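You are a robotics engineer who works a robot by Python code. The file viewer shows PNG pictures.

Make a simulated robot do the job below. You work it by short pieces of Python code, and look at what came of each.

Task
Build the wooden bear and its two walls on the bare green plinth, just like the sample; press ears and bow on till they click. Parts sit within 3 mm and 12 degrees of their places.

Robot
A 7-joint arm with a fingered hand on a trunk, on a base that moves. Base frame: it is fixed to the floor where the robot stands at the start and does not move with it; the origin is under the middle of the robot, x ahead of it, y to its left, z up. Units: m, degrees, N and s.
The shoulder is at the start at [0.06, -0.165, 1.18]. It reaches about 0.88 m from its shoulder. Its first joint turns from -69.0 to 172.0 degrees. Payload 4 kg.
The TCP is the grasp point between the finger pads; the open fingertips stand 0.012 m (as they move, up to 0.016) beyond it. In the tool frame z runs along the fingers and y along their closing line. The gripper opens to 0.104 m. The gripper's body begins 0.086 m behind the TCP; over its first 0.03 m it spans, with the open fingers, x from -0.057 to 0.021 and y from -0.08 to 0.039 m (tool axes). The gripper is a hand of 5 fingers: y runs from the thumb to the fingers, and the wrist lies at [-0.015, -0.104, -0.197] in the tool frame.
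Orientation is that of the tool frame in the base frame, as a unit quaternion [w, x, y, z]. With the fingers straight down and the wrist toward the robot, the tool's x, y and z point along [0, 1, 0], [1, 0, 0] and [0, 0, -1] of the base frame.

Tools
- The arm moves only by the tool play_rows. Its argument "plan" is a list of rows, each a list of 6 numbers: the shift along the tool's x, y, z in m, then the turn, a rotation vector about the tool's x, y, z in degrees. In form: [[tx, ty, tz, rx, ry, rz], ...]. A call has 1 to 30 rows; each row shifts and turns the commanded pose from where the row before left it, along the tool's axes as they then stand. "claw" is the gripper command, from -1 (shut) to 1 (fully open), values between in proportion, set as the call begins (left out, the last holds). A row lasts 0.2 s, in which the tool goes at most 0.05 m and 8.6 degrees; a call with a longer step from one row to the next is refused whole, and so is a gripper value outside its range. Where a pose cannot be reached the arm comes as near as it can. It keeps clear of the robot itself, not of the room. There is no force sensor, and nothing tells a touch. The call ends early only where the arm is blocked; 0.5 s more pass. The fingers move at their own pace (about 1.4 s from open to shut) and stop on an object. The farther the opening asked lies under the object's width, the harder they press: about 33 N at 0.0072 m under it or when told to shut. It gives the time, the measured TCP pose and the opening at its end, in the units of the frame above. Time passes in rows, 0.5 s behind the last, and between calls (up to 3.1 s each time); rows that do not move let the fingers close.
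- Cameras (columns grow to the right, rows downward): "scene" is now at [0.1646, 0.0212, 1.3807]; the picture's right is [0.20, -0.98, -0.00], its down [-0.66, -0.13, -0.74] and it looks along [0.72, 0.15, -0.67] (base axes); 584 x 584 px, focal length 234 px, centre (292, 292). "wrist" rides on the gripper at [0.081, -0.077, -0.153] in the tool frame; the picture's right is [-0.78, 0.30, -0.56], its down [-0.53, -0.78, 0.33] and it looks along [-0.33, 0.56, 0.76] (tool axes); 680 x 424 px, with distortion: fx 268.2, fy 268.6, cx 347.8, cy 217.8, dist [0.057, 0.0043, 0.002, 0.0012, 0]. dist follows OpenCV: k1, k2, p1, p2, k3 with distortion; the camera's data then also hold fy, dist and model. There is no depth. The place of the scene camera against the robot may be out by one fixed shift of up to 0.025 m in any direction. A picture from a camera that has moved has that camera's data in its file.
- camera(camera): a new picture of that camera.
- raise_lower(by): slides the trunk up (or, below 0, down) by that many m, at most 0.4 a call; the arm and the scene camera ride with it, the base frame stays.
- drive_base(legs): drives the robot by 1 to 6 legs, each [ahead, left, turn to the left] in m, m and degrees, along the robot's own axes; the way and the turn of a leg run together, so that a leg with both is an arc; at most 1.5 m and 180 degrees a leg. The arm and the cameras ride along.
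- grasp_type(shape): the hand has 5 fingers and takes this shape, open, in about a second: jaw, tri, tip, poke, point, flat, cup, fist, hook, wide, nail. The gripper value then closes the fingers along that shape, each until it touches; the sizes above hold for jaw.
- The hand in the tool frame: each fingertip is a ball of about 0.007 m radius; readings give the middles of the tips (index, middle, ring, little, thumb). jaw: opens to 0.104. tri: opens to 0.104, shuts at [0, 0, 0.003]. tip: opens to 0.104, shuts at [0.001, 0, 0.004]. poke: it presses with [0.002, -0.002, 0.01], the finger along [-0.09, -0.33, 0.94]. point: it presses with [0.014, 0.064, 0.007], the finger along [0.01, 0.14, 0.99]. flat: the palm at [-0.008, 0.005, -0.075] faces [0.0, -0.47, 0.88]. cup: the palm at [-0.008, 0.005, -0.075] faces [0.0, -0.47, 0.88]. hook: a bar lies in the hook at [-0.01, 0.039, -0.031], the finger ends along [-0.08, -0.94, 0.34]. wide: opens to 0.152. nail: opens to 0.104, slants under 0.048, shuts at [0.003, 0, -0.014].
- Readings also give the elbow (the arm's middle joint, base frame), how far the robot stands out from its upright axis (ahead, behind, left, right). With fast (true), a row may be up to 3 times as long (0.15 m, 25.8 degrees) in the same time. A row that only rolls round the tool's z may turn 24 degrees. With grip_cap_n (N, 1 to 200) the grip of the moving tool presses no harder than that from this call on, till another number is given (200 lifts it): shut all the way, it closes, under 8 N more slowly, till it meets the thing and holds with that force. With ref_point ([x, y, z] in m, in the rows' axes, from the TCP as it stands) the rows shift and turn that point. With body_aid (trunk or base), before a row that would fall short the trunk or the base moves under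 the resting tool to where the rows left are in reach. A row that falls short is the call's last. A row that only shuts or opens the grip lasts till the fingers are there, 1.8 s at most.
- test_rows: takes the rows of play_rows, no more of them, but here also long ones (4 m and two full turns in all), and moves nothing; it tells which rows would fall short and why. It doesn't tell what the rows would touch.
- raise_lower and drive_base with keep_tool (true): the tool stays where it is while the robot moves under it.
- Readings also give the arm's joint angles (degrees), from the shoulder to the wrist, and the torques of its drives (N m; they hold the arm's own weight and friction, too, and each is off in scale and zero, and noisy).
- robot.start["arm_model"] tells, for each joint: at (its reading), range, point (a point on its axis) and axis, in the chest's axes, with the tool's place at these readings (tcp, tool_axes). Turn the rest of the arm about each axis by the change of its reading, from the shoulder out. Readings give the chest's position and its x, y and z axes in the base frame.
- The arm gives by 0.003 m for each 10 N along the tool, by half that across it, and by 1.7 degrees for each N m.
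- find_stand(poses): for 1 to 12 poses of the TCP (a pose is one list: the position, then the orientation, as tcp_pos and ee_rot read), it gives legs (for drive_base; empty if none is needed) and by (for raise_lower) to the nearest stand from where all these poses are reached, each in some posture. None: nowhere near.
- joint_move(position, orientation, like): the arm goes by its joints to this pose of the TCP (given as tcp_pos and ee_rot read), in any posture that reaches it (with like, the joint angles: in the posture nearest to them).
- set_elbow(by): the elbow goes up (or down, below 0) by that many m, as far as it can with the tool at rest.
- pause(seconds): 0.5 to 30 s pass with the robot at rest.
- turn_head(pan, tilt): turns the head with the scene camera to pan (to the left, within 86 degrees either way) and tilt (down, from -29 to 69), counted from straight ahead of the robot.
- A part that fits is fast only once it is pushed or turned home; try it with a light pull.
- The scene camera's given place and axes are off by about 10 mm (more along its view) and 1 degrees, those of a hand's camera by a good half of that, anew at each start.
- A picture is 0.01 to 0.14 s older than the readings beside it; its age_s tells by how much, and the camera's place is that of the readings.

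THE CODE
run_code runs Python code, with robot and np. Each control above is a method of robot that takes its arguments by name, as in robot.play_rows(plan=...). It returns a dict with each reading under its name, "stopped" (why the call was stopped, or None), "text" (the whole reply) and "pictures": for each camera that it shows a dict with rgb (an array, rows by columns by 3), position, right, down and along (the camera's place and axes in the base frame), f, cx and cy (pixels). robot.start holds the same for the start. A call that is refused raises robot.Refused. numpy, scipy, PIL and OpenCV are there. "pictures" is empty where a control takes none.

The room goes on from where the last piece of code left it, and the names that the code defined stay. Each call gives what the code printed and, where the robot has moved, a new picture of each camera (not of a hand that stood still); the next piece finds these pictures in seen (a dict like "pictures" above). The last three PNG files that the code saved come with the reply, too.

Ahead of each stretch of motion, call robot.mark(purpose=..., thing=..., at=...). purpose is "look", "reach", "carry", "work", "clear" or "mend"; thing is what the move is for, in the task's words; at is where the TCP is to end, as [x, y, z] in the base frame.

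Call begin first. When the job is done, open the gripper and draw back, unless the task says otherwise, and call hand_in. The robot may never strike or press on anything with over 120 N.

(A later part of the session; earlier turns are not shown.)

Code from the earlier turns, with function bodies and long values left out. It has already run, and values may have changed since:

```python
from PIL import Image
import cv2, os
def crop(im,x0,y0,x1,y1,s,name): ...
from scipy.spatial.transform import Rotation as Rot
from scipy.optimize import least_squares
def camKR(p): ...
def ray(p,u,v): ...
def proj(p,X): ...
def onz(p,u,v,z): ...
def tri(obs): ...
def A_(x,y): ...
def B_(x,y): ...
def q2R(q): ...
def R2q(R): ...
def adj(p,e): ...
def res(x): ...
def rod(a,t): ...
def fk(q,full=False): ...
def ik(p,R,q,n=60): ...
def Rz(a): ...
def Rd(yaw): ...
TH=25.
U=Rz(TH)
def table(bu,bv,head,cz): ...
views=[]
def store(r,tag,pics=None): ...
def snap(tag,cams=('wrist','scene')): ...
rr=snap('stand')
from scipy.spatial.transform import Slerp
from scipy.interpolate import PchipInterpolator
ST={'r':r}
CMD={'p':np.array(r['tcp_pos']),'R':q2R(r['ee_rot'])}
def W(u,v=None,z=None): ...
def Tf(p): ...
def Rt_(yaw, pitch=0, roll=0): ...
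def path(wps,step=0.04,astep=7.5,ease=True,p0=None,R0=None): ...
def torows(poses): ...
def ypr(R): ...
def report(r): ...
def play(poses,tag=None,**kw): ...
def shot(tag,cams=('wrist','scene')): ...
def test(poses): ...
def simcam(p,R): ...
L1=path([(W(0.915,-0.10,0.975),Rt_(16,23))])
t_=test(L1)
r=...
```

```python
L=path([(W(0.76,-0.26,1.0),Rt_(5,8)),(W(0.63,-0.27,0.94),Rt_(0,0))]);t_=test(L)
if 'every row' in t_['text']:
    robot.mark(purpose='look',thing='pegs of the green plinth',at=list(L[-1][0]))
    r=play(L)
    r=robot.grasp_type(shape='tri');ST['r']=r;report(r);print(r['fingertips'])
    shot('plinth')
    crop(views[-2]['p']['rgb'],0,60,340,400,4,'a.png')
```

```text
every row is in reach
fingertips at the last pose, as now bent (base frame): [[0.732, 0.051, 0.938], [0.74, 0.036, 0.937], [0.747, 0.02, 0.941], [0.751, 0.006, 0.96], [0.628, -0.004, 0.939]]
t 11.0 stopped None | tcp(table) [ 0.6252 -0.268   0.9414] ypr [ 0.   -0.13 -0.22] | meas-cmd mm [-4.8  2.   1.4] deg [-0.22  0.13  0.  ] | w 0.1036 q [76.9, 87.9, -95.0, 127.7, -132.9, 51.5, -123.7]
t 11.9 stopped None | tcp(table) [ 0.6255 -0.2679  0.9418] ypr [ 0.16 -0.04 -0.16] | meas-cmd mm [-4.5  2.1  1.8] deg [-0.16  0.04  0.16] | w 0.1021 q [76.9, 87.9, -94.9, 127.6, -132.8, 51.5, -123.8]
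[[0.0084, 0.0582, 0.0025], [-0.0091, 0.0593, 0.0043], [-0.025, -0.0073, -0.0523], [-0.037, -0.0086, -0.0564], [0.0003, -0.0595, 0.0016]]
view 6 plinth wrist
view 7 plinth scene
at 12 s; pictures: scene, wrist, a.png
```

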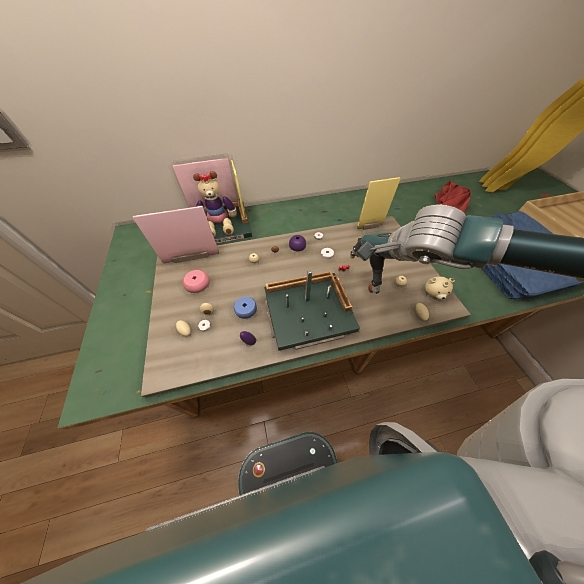

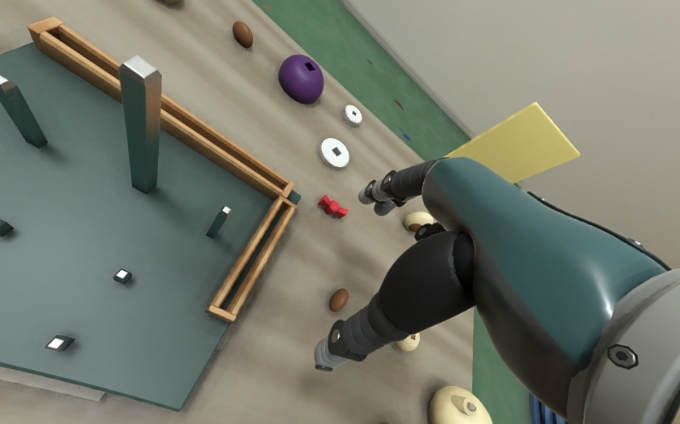

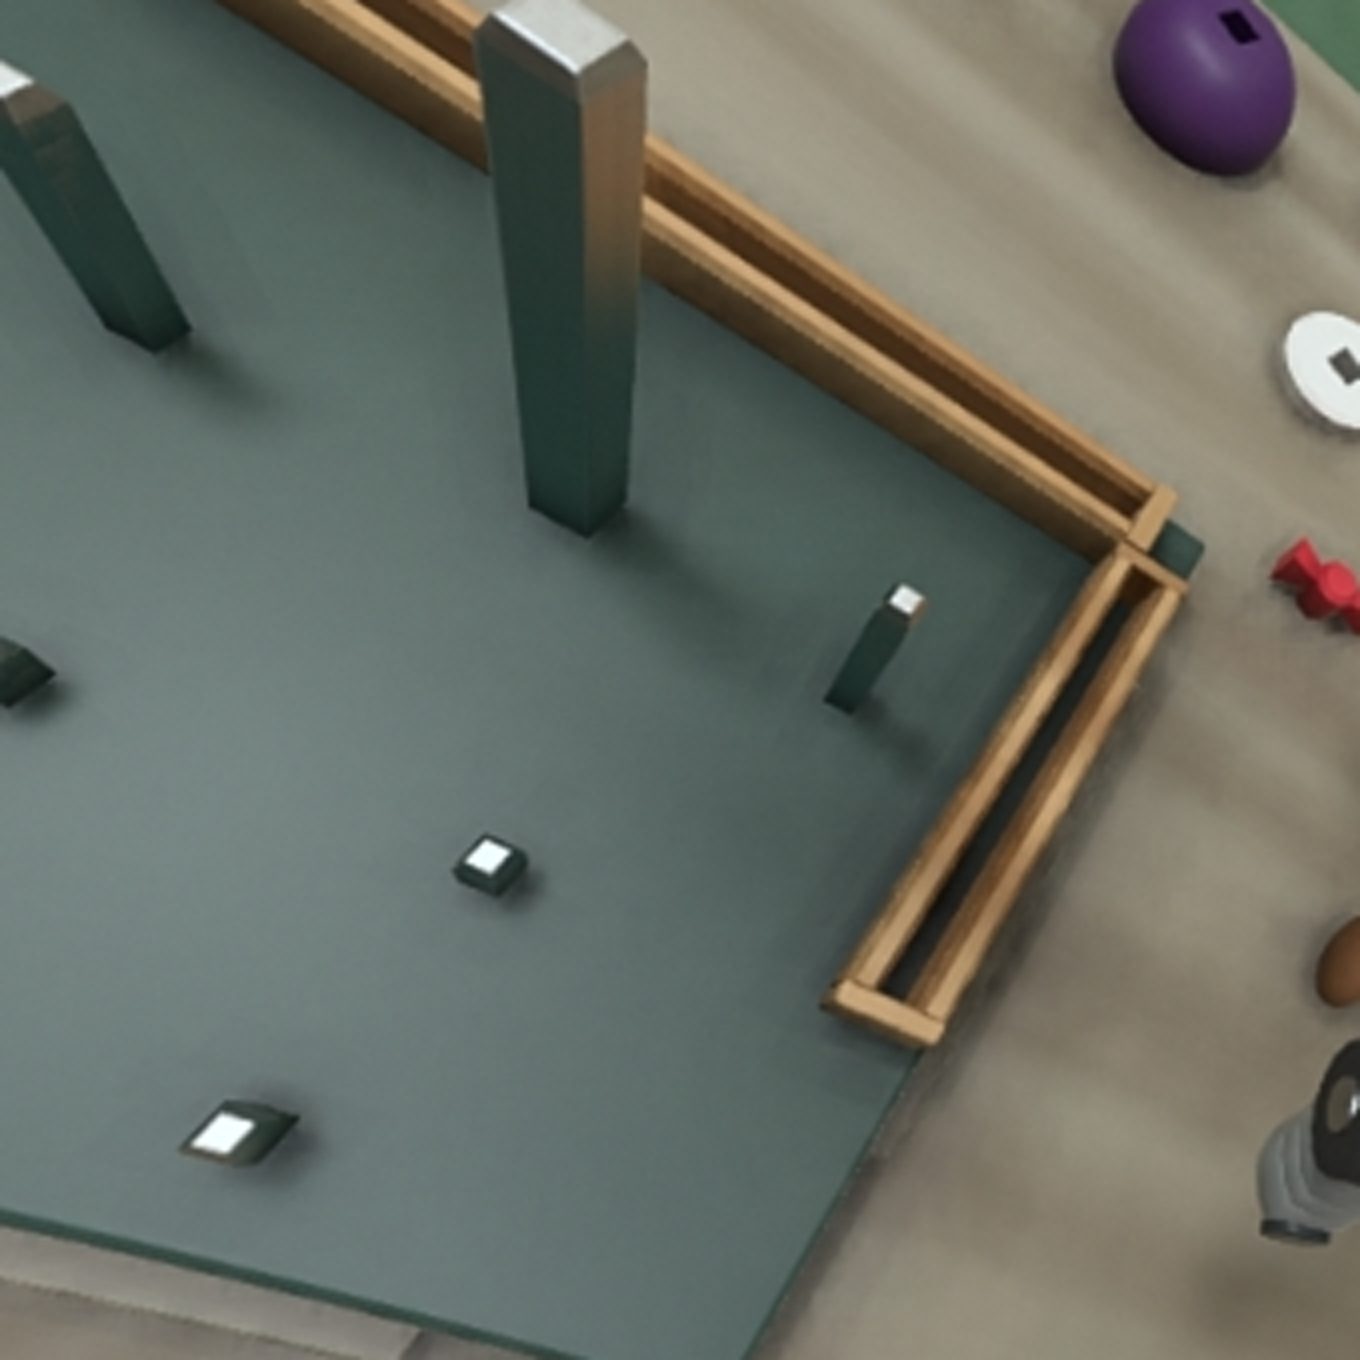

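```python
for i,v in enumerate(views):
    r_=v['r'];Rt=q2R(r_['ee_rot']);pt=np.array(r_['tcp_pos']);K,d,R,c=camKR(v['p'])
    if v['cam']=='wrist':
        T=fk(r_['joint angles']);C=np.array(r_['chest axes']).T;cp=np.array(r_['chest position'])
        print(i,Rt.T@(c-pt),np.degrees(Rot.from_matrix(Rt.T@R.T).as_rotvec()),'fk-read',Tf(C@T[:3,3]+cp-pt)*1000,np.degrees(Rot.from_matrix(C@T[:3,:3]@Rt.T).as_rotvec()).round(2),cp,r_['robot x, y, heading'],C[:,2])
    else: print(i,'scene',c,R[2])
from PIL import ImageDraw
def zoom(vi,x0,y0,x1,y1,s,name=None,marks=None,grid=10,gam=1.0,curves=None):
    im=views[vi]['p']['rgb'] if isinstance(vi,(int,np.integer)) else vi
    M=np.array([[s,0,-x0*s],[0,s,-y0*s]],float)
    c=cv2.warpAffine(im,M,(int((x1-x0)*s),int((y1-y0)*s)),flags=cv2.INTER_CUBIC)
    if gam!=1: c=(255*(c/255.)**gam).astype(np.uint8)
    I=Image.fromarray(c);D=ImageDraw.Draw(I)
    if grid:
        for x in range(int(np.ceil(x0/grid)*grid),int(x1),grid): D.line([((x-x0)*s,0),((x-x0)*s,6)],fill='yellow');D.text(((x-x0)*s+2,6),str(x),fill='yellow')
        for y in range(int(np.ceil(y0/grid)*grid),int(y1),grid): D.line([(0,(y-y0)*s),(6,(y-y0)*s)],fill='yellow');D.text((7,(y-y0)*s-4),str(y),fill='yellow')
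    for m,col in (marks or []):
        for u,v in np.atleast_2d(m):
            a,b=(u-x0)*s,(v-y0)*s
            if abs(a)<1e4 and abs(b)<1e4: D.ellipse([a-1.2,b-1.2,a+1.2,b+1.2],fill=col)
    if name: I.save(name)
    return I
zoom(1,180,120,350,275,8,'a.png',gam=0.8)
zoom(6,0,0,220,210,6,'b.png',gam=0.8)
zoom(7,255,260,370,360,10,'c.png',gam=0.8)
```

```text
0 scene [0.1646 0.0212 1.3807] [ 0.7237  0.1487 -0.6739]
1 [ 0.083  -0.0785 -0.1538] [-38.7745  38.4629 143.5592] fk-read [-2.8899  2.7288  2.9216] [-0.06 -0.18 -0.03] [ 0.0027 -0.0016  1.1808] [0.0048, 0.0014, -0.2] [ 0.0027 -0.001   1.    ]
2 [ 0.0816 -0.0775 -0.1533] [-38.688   38.1472 143.74  ] fk-read [-3.1884  1.2903  0.4251] [-0.04 -0.01 -0.23] [0.1514 0.1047 1.2319] [0.1485, 0.1029, 26.0] [0.0029 0.0003 1.    ]
3 scene [0.2873 0.1952 1.433 ] [ 0.5863  0.4495 -0.6739]
4 [ 0.0822 -0.0777 -0.1527] [-38.5862  38.485  143.6108] fk-read [-3.7412  2.3353  0.78  ] [-0.02 -0.13  0.02] [0.1524 0.1034 1.2306] [0.1484, 0.1029, 26.0] [ 0.004  -0.0011  1.    ]
5 scene [0.2937 0.1426 1.4096] [ 0.5729  0.1114 -0.812 ]
6 [ 0.0823 -0.0766 -0.1543] [-38.5173  38.3225 143.7714] fk-read [-2.7924  1.8827  2.6208] [-0.   -0.08 -0.1 ] [0.1505 0.1011 1.2317] [0.1484, 0.1029, 26.0] [ 0.0027 -0.0028  1.    ]
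7 scene [0.2919 0.1403 1.4098] [ 0.5739  0.1126 -0.8111]
at 12 s; pictures: a.png, b.png, c.png
```

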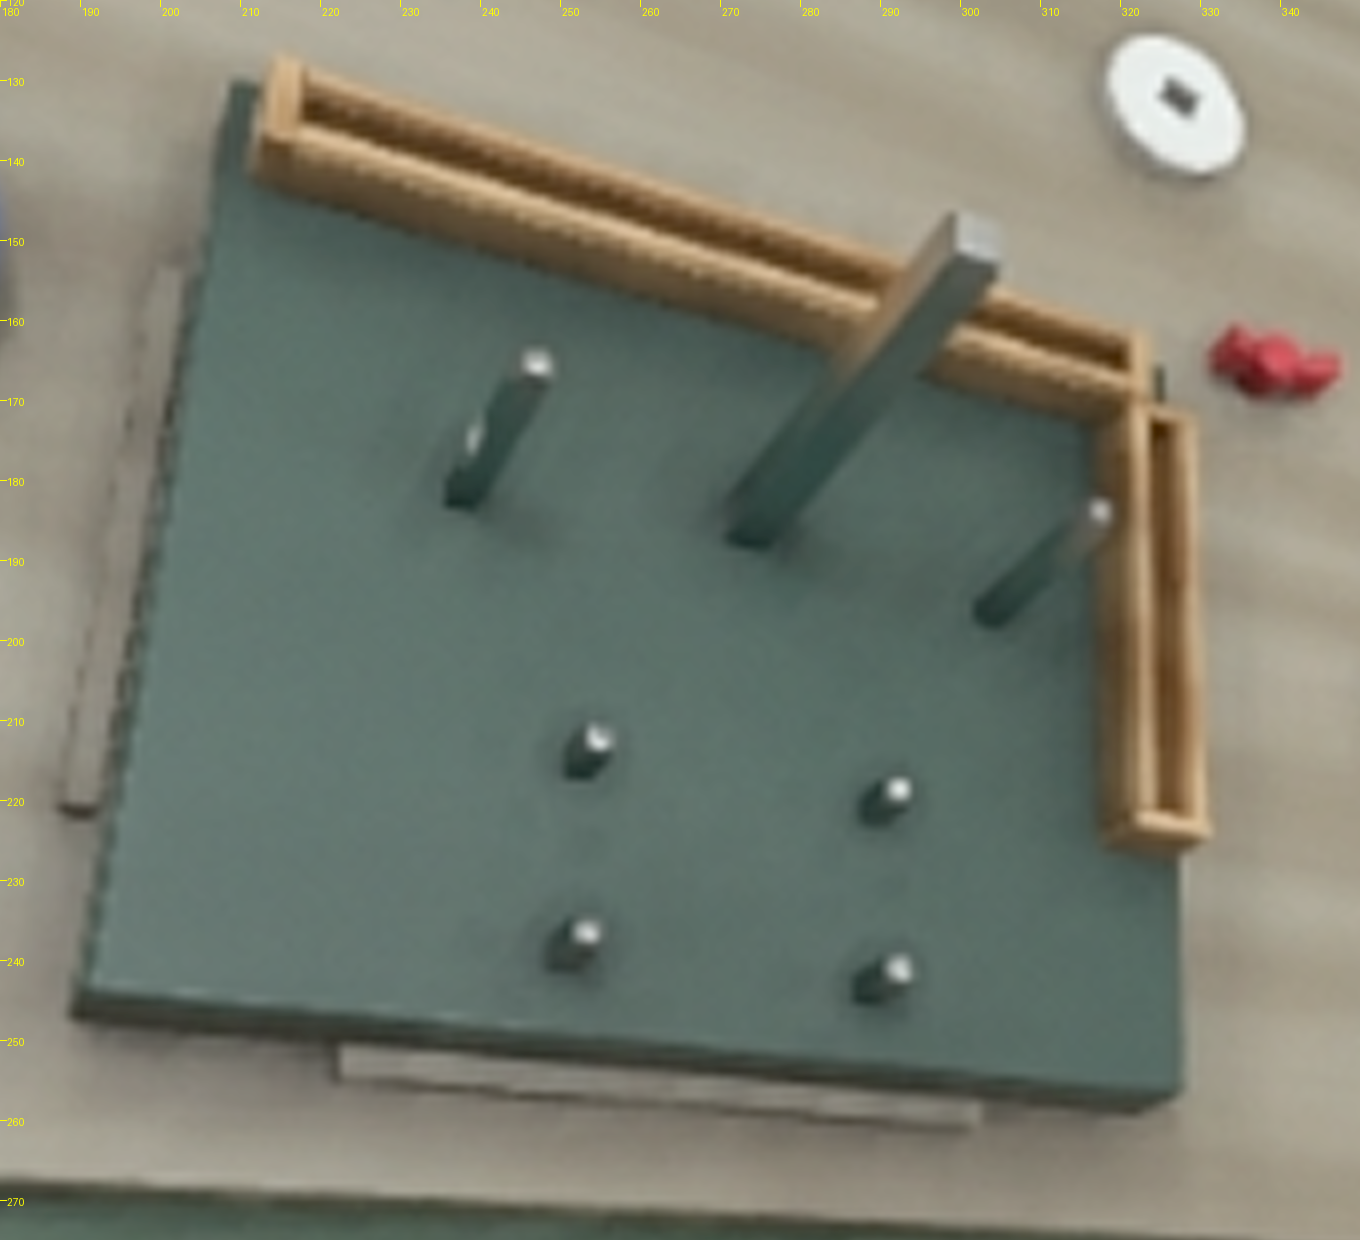

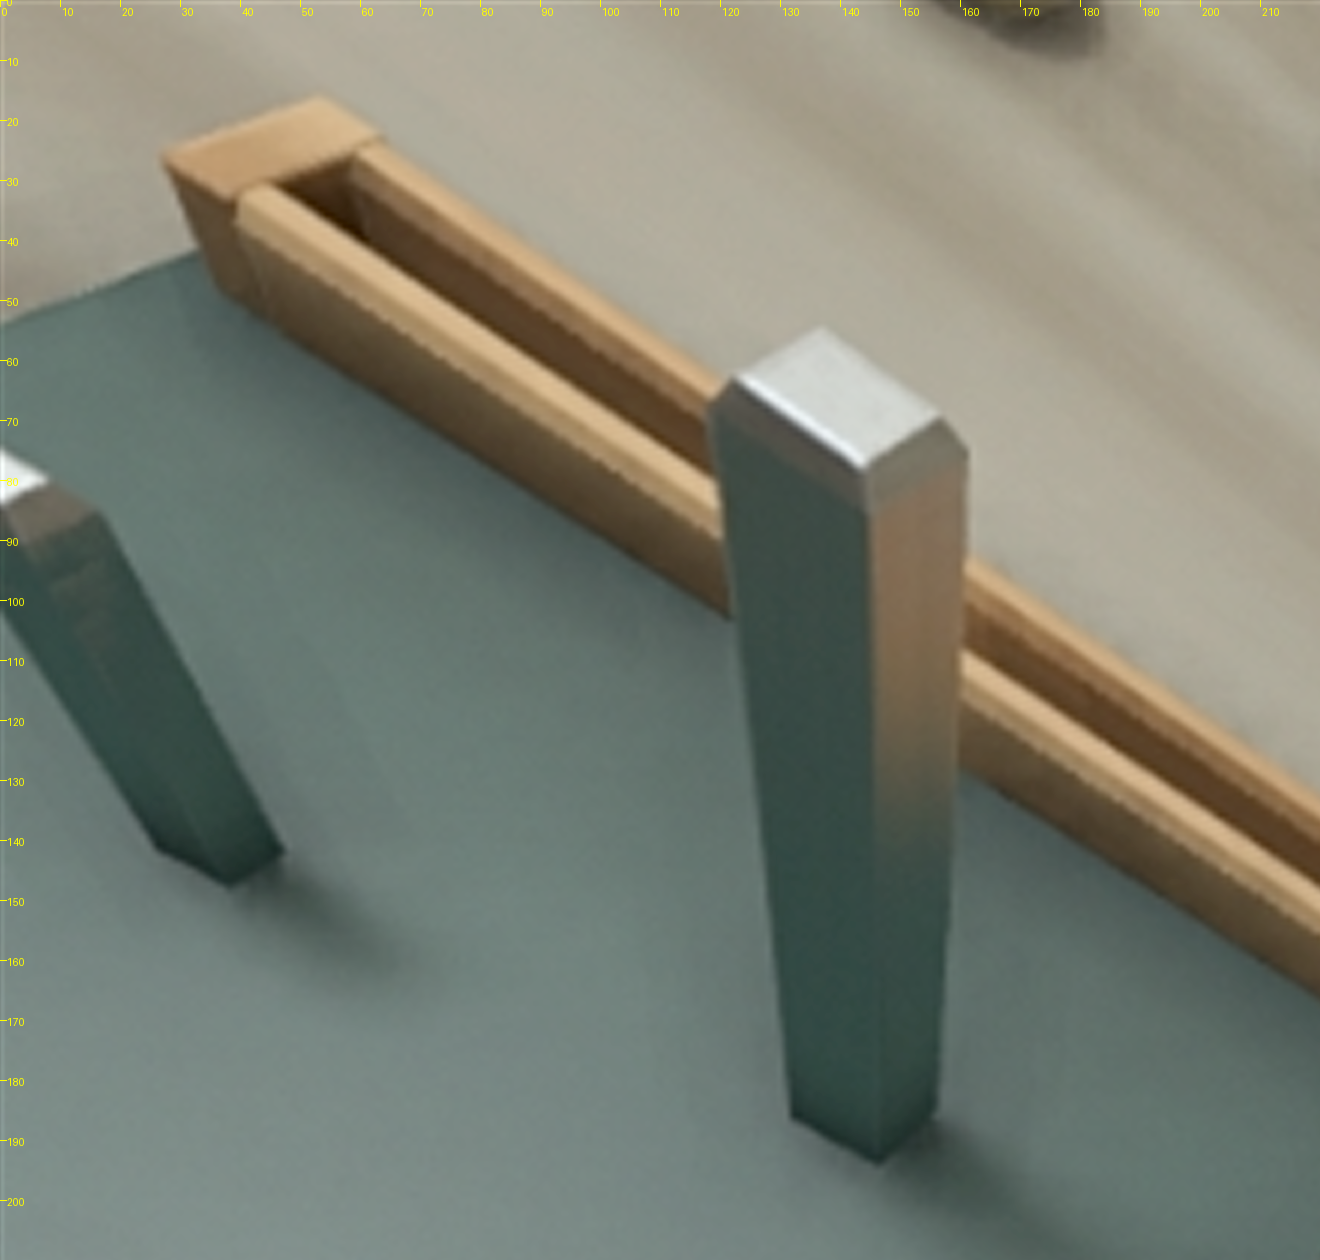

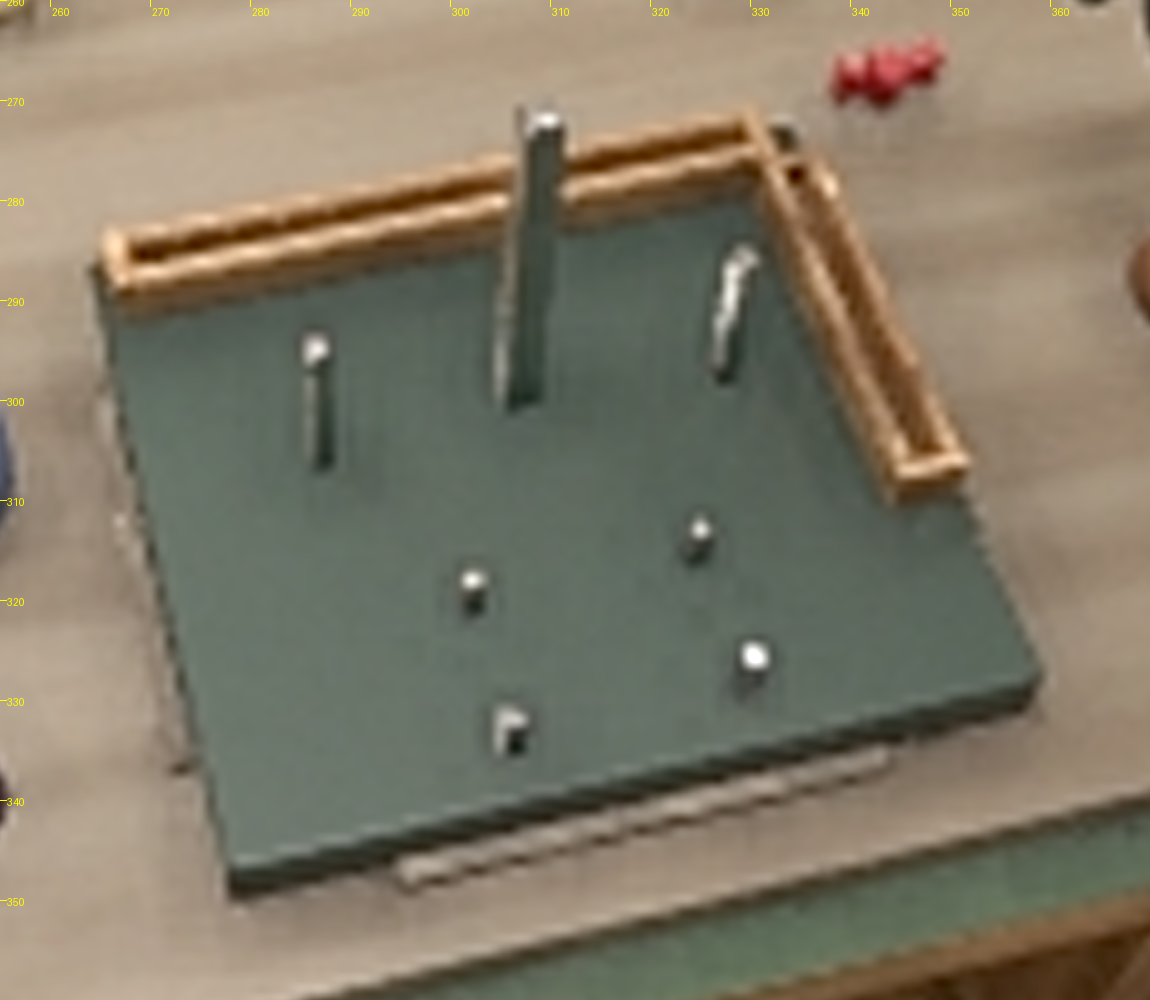

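```python
def tiles(items,name,half=14,s=9,cols=5,gam=0.9,marks=None):
    T=[]
    for it in items:
        lab,vi,u,v=it[:4];u=int(round(u));v=int(round(v))
        mk=[([it[2:4]],'cyan')] if len(it)==4 else it[4]
        I=zoom(vi,u-half,v-half,u+half,v+half,s,grid=5 if half<20 else 10,gam=gam,marks=mk);ImageDraw.Draw(I).text((20,I.size[1]-12),f'{lab} v{vi}',fill='red');T.append(I)
    w,h=T[0].size;rows=(len(T)+cols-1)//cols
    O=Image.new('RGB',(w*min(cols,len(T)),h*rows))
    for i,I in enumerate(T): O.paste(I,((i%cols)*w,(i//cols)*h))
    O.save(name)
def blob(vi,u,v,r,sign=-1):
    im=views[vi]['p']['rgb'].astype(float).sum(2)*sign
    for _ in range(3):
        x0,y0=int(round(u)),int(round(v));R_=int(r+2)
        ys,xs=np.mgrid[y0-R_:y0+R_+1,x0-R_:x0+R_+1];a=im[ys,xs];d=np.hypot(xs-u,ys-v)
        bg=np.median(a[(d>r-0.7)&(d<r+0.7)]);pk=a[d<r].max()
        w=np.clip((a-bg)/(pk-bg)*1.6-0.2,0,1)*(d<r)
        u,v=(w*xs).sum()/w.sum(),(w*ys).sum()/w.sum()
    return u,v
OBS={}
def ob(name,vi,u,v,sg=0.35): OBS[(name,vi)]=(u,v,sg)
for n,vi,u,v,r_ in [('pink',1,33.7,15.3,12),('blue',1,153.3,141.7,9),('cuffL',1,16.7,132.3,8),('handL',1,210.3,65.7,4),('collar',1,327.4,132,4),('cuffR',1,325.7,102,3),('chest',1,297,86.5,4),
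  ('pink',2,273.5,211,6),('blue',2,302,309,6),('cuffL',2,233,293,4.5),('handL',2,353,241,3.2),('handL',4,76,349.5,14),('collar',6,336,151,7),('cuffR',6,354.5,114,4.5),('chest',6,309.5,66,7),
  ('pink',7,194,277.5,3),('blue',7,244.5,305,3),('cuffL',7,203.5,324.7,2.3),('handL',7,253.5,255.3,2),('collar',7,327.5,251.5,2.3),('cuffR',7,318.7,235,2),('chest',7,297.5,237.5,2.5),
  ('pink',3,284.5,317.5,3),('blue',3,321,362,3.3),('cuffL',3,278,366,2.3),('handL',3,344,316,2),('collar',3,425.5,339.5,2.3),('cuffR',3,419.5,318,2),
  ('pink',0,177.4,283.1,3),('blue',0,218.6,304.6,3),('cuffL',0,179.9,320.6,2.2),('collar',0,299.6,265.9,2)]:
    ob(n,vi,*blob(vi,u,v,r_))
tiles([(k[0],k[1],o_[0],o_[1]) for k,o_ in OBS.items()],'a.png',half=12,s=8,cols=7)
zoom(2,280,285,440,424,8,'b.png',gam=0.8)
zoom(2,230,30,450,210,6,'c.png',gam=0.9)
```

```text
at 12 s; pictures: a.png, b.png, c.png
```

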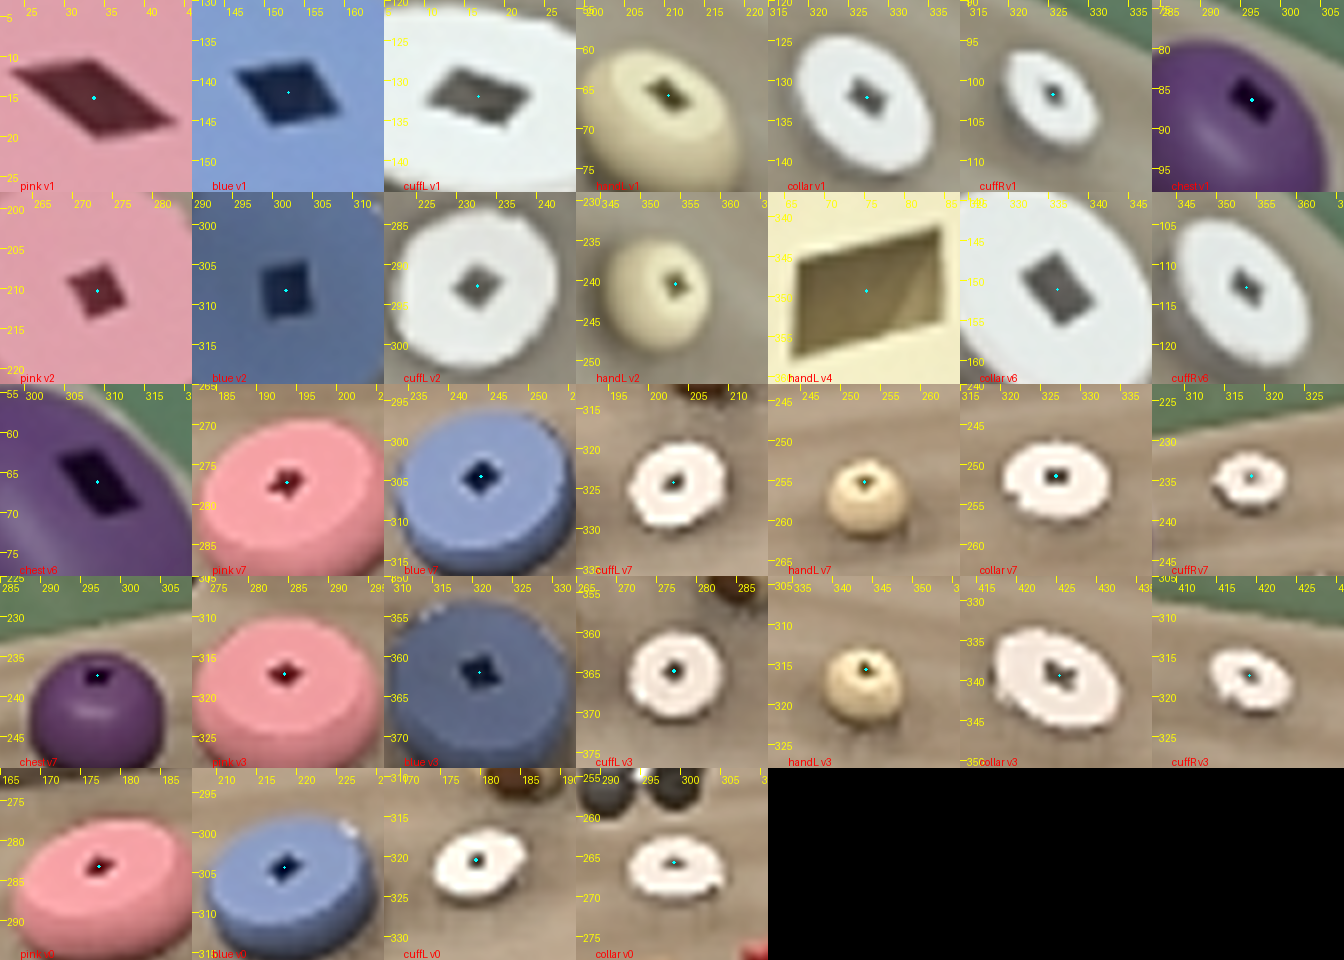

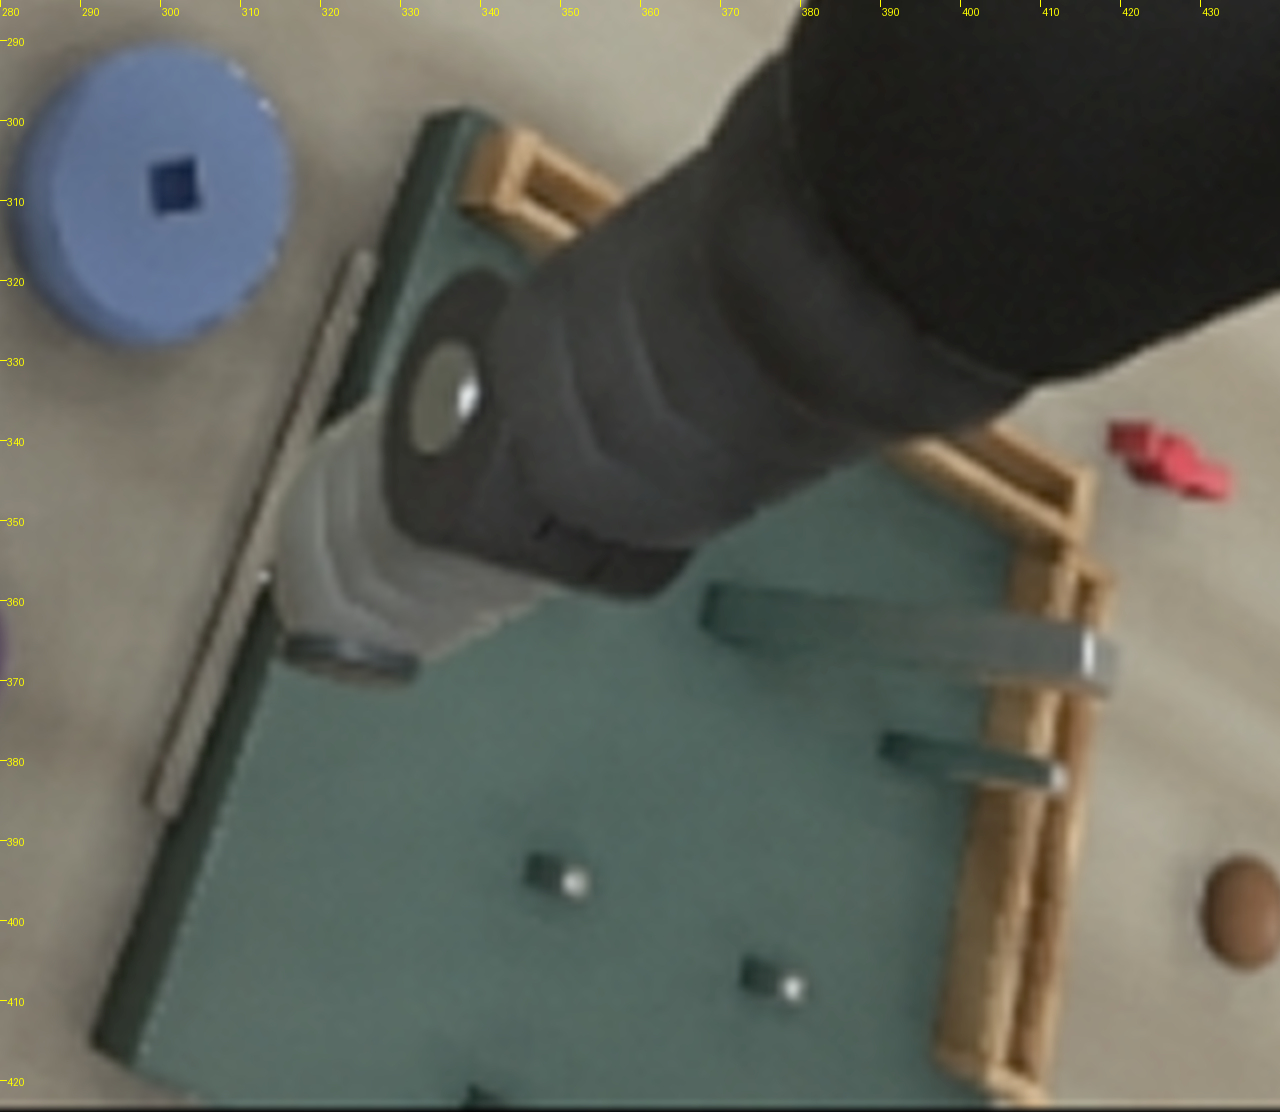

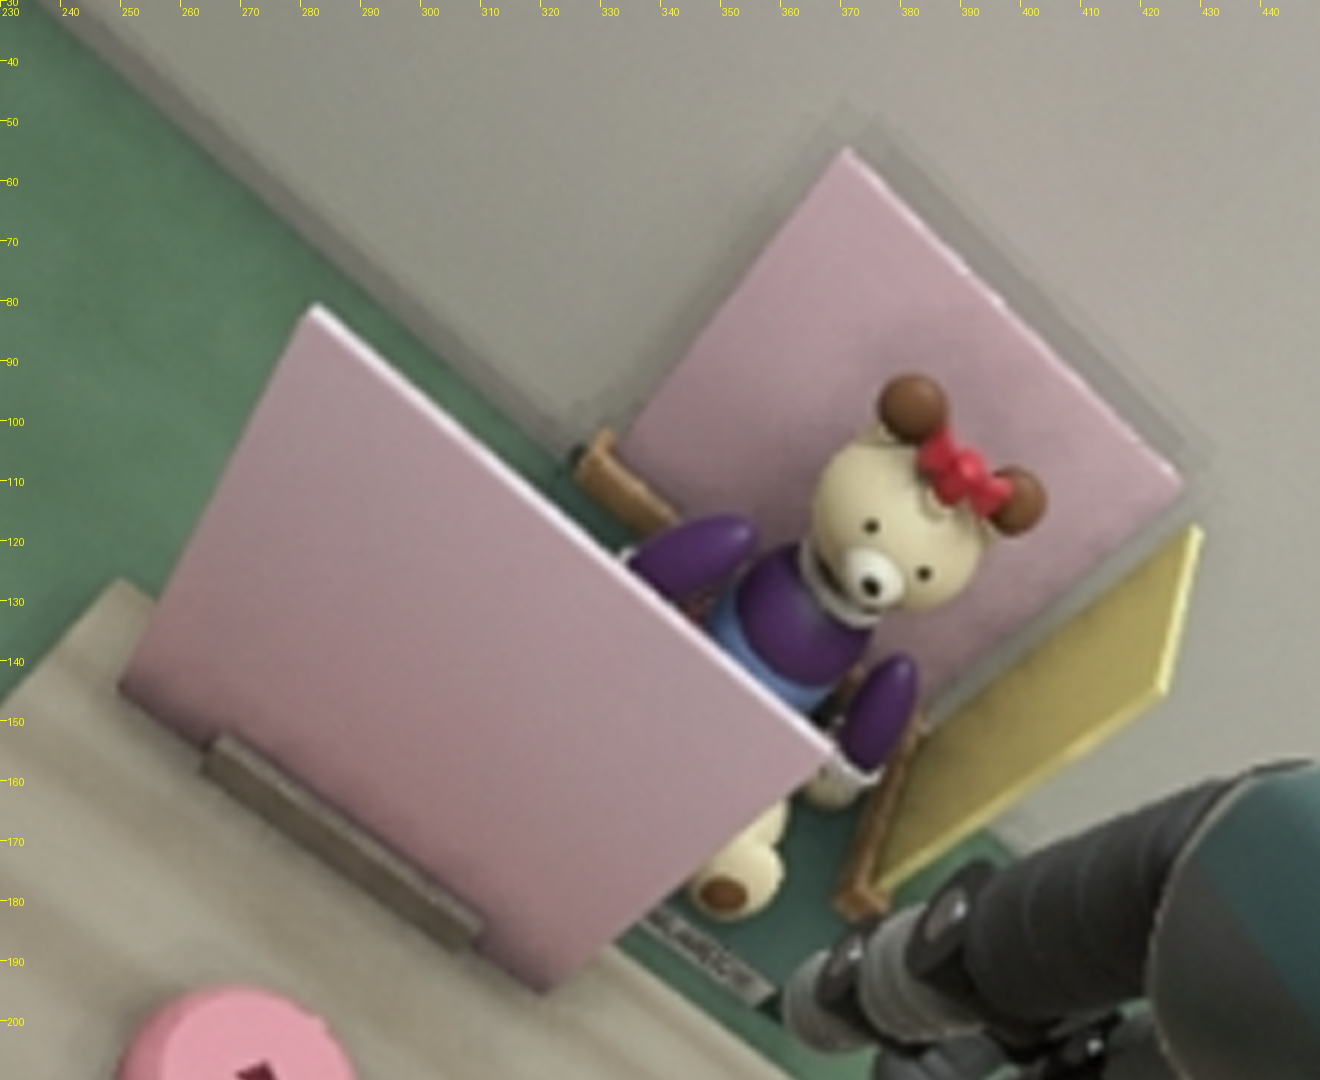

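```python
def obz(vi,x0,y0,s,d,sg=0.4,rs=False):
    for n,(x,y) in d.items():
        if rs: ob(n,vi,x0+(x+.5)/s-.5,y0+(y+.5)/s-.5,sg)
        else: ob(n,vi,x0+x/s,y0+y/s,sg)
obz(1,180,120,8,dict(pBL=(238,80),pFL=(88,987),pFR=(1183,1090),post=(977,232),aL=(537,361),aR=(1100,512),lL=(599,738),lR=(899,790),fL=(587,932),fR=(899,968),sLB=(280,56),sLF=(262,135),sRB=(1146,330),tFR=(1211,836),tBR=(1196,414)))
obz(6,0,60,4,dict(pBR=(1205,546),aR=(905,599),lR=(487,856),fR=(223,1134),sRB=(1177,493),tFR=(940,1044),tBR=(1187,590)),rs=True)
obz(6,0,0,6,dict(post=(841,396),sLB=(322,95),sLF=(160,157)))
ob('pFR',6,181,410,0.8)
obz(7,255,260,10,dict(pBL=(92,268),pFL=(230,870),pFR=(1042,676),pBR=(793,127),post=(545,121),aL=(316,347),aR=(743,259),lL=(472,580),lR=(700,528),fL=(511,717),fR=(755,655)),sg=0.5)
obz(2,280,285,8,dict(pBL=(470,108),pFL=(133,1065),post=(1101,660),aR=(1058,777),lL=(574,882),lR=(792,987),sLB=(525,128),sLF=(497,200),sRB=(1095,470),tBR=(1112,575)))
obz(2,230,30,6,dict(eyeL=(871,526),eyeR=(924,573),nose=(871,586),searL=(913,408),searR=(1014,500),swTR=(1184,483),pwTL=(309,315),pwTR=(828,755),pwBL=(117,686),pwBR=(543,995),bBL=(120,577),sywF=(1163,690)))
obz(4,90,0,5,dict(eyeL=(783,348),eyeR=(881,440),nose=(780,440),searR=(1043,380),swTR=(1339,478),sywF=(1250,543)),rs=True)
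ob('pwBR',4,43,207.5,0.8)
ob('earL',4,201.7,391,0.6);ob('earL',6,242.7,34.5,0.5);ob('earL',1,*B_(761,243),0.5);ob('earL',2,378.7,250.2,0.5)
ob('earR',6,339,299.7,0.5);ob('earR',1,*B_(1080,627),0.5);ob('earR',2,280+1245/8,285+912/8,0.5)
CAL={'wrist':np.zeros(6),'scene':np.zeros(6)}
DV={}
def BA(sp=0.0004,sr=0.06,verbose=True):
    nm=sorted({k[0] for k in OBS});nm=[n for n in nm if sum(k[0]==n for k in OBS)>1]
    vs=sorted({k[1] for k in OBS})
    X0=np.array([tri([(adj(views[k[1]]['p'],CAL[views[k[1]]['cam']]),*o_[:2]) for k,o_ in OBS.items() if k[0]==n])[0] for n in nm])
    by={vi:[(nm.index(k[0]),*o_) for k,o_ in OBS.items() if k[1]==vi and k[0] in nm] for vi in vs}
    def f(x,det=False):
        cal={'wrist':x[:6],'scene':x[6:12]};dv=x[12:12+6*len(vs)].reshape(-1,6);X=x[12+6*len(vs):].reshape(-1,3)
        r=[x[:3]/0.005,x[3:6]/0.01,x[6:9]/0.018,x[9:12]/0.017];D={}
        for j,vi in enumerate(vs):
            k=(1 if views[vi]['cam']=='wrist' else 3)
            r+=[dv[j,:3]/sp/k,dv[j,3:]/np.radians(sr)/k**.5]
            a=np.array(by[vi]);e=proj(adj(views[vi]['p'],cal[views[vi]['cam']]+dv[j]),X[a[:,0].astype(int)])-a[:,1:3]
            r.append((e/a[:,3:4]).ravel());D[vi]=(a[:,0].astype(int),e)
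        return D if det else np.concatenate(r)
    o=least_squares(f,np.r_[CAL['wrist'],CAL['scene'],np.zeros(6*len(vs)),X0.ravel()],x_scale=0.01,loss='soft_l1',f_scale=2)
    sd=np.sqrt(np.diag(np.linalg.inv(o.jac.T@o.jac)))
    CAL['wrist'],CAL['scene']=o.x[:6],o.x[6:12]
    print('cost',o.cost,len(o.fun)-len(o.x));print('wrist',o.x[:3]*1000,np.degrees(o.x[3:6]),'+-',sd[:3]*1000,np.degrees(sd[3:6]));print('scene',o.x[6:9]*1000,np.degrees(o.x[9:12]))
    D=f(o.x,True)
    for j,vi in enumerate(vs):
        DV[vi]=o.x[12+6*j:18+6*j];print(vi,(DV[vi][:3]*1000).round(1),np.degrees(DV[vi][3:]).round(2),'rms',np.sqrt((D[vi][1]**2).mean()).round(2),[(nm[i],e.round(1)) for i,e in zip(*D[vi]) if np.abs(e).max()>0.8])
    return dict(zip(nm,o.x[12+6*len(vs):].reshape(-1,3)))
PT=BA()
for k,X in PT.items(): print(k,Tf(X))
```

```text
cost 15.825675134462266 104
wrist [-3.1226  1.8695 -3.0667] [-0.1566 -0.0278 -0.1222] +- [2.2306 1.9421 1.6299] [0.1144 0.1138 0.1182]
scene [ 3.4456 25.4587  2.9965] [ 0.594  -0.3488 -0.3029]
0 [ 0.2  0.3 -0.5] [ 0.02 -0.02 -0.  ] rms 0.13 []
1 [ 0.1 -0.2 -0.2] [-0.02  0.02 -0.04] rms 0.19 []
2 [0.1 0.2 0. ] [ 0.03 -0.01  0.02] rms 0.13 []
3 [-0.6  0.2  0.3] [ 0.01  0.07 -0.  ] rms 0.09 []
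4 [ 0.  -0.   0.1] [-0. -0.  0.] rms 0.08 []
6 [-0.2  0.   0.1] [-0.01 -0.01  0.01] rms 0.08 []
7 [ 0.4 -0.4  0.2] [-0.02 -0.06  0.  ] rms 0.22 []
aL [ 0.6222 -0.0645  0.9223]
aR [ 0.6239 -0.1772  0.9179]
blue [0.657  0.0442 0.8658]
chest [ 0.8625 -0.158   0.8754]
collar [ 0.7992 -0.2408  0.8525]
cuffL [0.6337 0.1551 0.8515]
cuffR [ 0.8827 -0.2389  0.8532]
earL [ 0.8542 -0.0805  0.8525]
earR [ 0.6311 -0.3135  0.8513]
eyeL [1.0514 0.1005 0.9739]
eyeR [1.052  0.0744 0.9739]
fL [ 0.5314 -0.089   0.8864]
fR [ 0.5329 -0.1505  0.8816]
handL [ 0.8311 -0.0076  0.8649]
lL [ 0.5726 -0.091   0.8779]
lR [ 0.572  -0.1507  0.8784]
nose [1.0409 0.0873 0.9627]
pBL [ 0.7049 -0.0186  0.863 ]
pBR [ 0.7001 -0.2254  0.8675]
pFL [ 0.5205 -0.0169  0.8625]
pFR [ 0.5187 -0.2248  0.8628]
pink [0.7844 0.1708 0.8681]
post [ 0.6324 -0.1214  0.9804]
pwBR [0.8921 0.0978 0.8426]
sLB [ 0.6994 -0.0233  0.8829]
sLF [ 0.682  -0.0224  0.8814]
sRB [ 0.6988 -0.2109  0.8818]
searR [1.0829 0.0635 0.9995]
swTR [1.1382 0.0074 1.02  ]
sywF [ 1.0239 -0.0059  1.0206]
tBR [ 0.6791 -0.2244  0.8795]
tFR [ 0.5721 -0.2241  0.8799]
at 12 s; pictures: none, as the robot has not moved
```

```python
from scipy.spatial import ConvexHull
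from scipy.ndimage import map_coordinates, gaussian_filter
# everything below works in the TABLE frame
MOUNT_p=np.mean([q2R(v['r']['ee_rot']).T@(v['p']['position']-np.array(v['r']['tcp_pos'])) for v in views if v['cam']=='wrist'],0)
MOUNT_R=Rot.from_matrix(np.array([q2R(v['r']['ee_rot']).T@camKR(v['p'])[2].T for v in views if v['cam']=='wrist'])).mean().as_matrix()
def upd_mount():
    global MOUNT_p,MOUNT_R
    wv=[v for v in views if v['cam']=='wrist']
    MOUNT_R=Rot.from_matrix(np.array([q2R(v['r']['ee_rot']).T@camKR(v['p'])[2].T for v in wv])).mean().as_matrix()
    MOUNT_p=np.mean([(camKR(v['p'])[2].T@MOUNT_R.T).T@(v['p']['position']-np.array(v['r']['tcp_pos'])) for v in wv],0)
def toolpose(vi):
    if views[vi]['cam']!='wrist': vi-=1
    K,d,R,c=camKR(views[vi]['p']);Rt=R.T@MOUNT_R.T
    return U.T@(c-Rt@MOUNT_p),U.T@Rt
class Cam:
    def __init__(s,vi,e=None):
        v=views[vi];s.vi=vi
        if 'KR' not in v: v['KR']=camKR(v['p'])
        s.K,s.d,R,c=v['KR']
        e=CAL[v['cam']]+DV.get(vi,0) if e is None else e
        s.R=Rot.from_rotvec(e[3:]).as_matrix()@R@U; s.c=U.T@(c+R.T@e[:3])
    def __call__(s,X):
        Y=(np.atleast_2d(X)-s.c)@s.R.T;x=Y[:,0]/Y[:,2];y=Y[:,1]/Y[:,2];r2=x*x+y*y;k1,k2,p1,p2,k3=s.d
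        f=1+k1*r2+k2*r2*r2
        return np.c_[s.K[0,0]*(x*f+2*p1*x*y+p2*(r2+2*x*x))+s.K[0,2],s.K[1,1]*(y*f+p1*(r2+2*y*y)+2*p2*x*y)+s.K[1,2]]
    def ray(s,u,v):
        n=cv2.undistortPointsIter(np.array([[[u,v]]],float),s.K,s.d,None,None,(3,50,1e-9))[0,0];r=s.R.T@np.r_[n,1];return r/np.linalg.norm(r)
    def onz(s,u,v,z):
        r=s.ray(u,v);return s.c+r*(z-s.c[2])/r[2]
def tipsT(vi):
    p,R=toolpose(vi);return np.array(views[vi]['r']['fingertips'])@R.T+p
zoom(6,300,140,520,380,5,'a.png',gam=0.55,marks=[(Cam(6)(tipsT(6)),'red')])
zoom(3,230,170,340,320,8,'b.png',gam=0.55,marks=[(Cam(3)(tipsT(3)),'red')])
zoom(7,340,200,470,330,8,'c.png',gam=0.6,marks=[(Cam(7)(tipsT(7)),'red')])
```

```text
at 12 s; pictures: a.png, b.png, c.png
```

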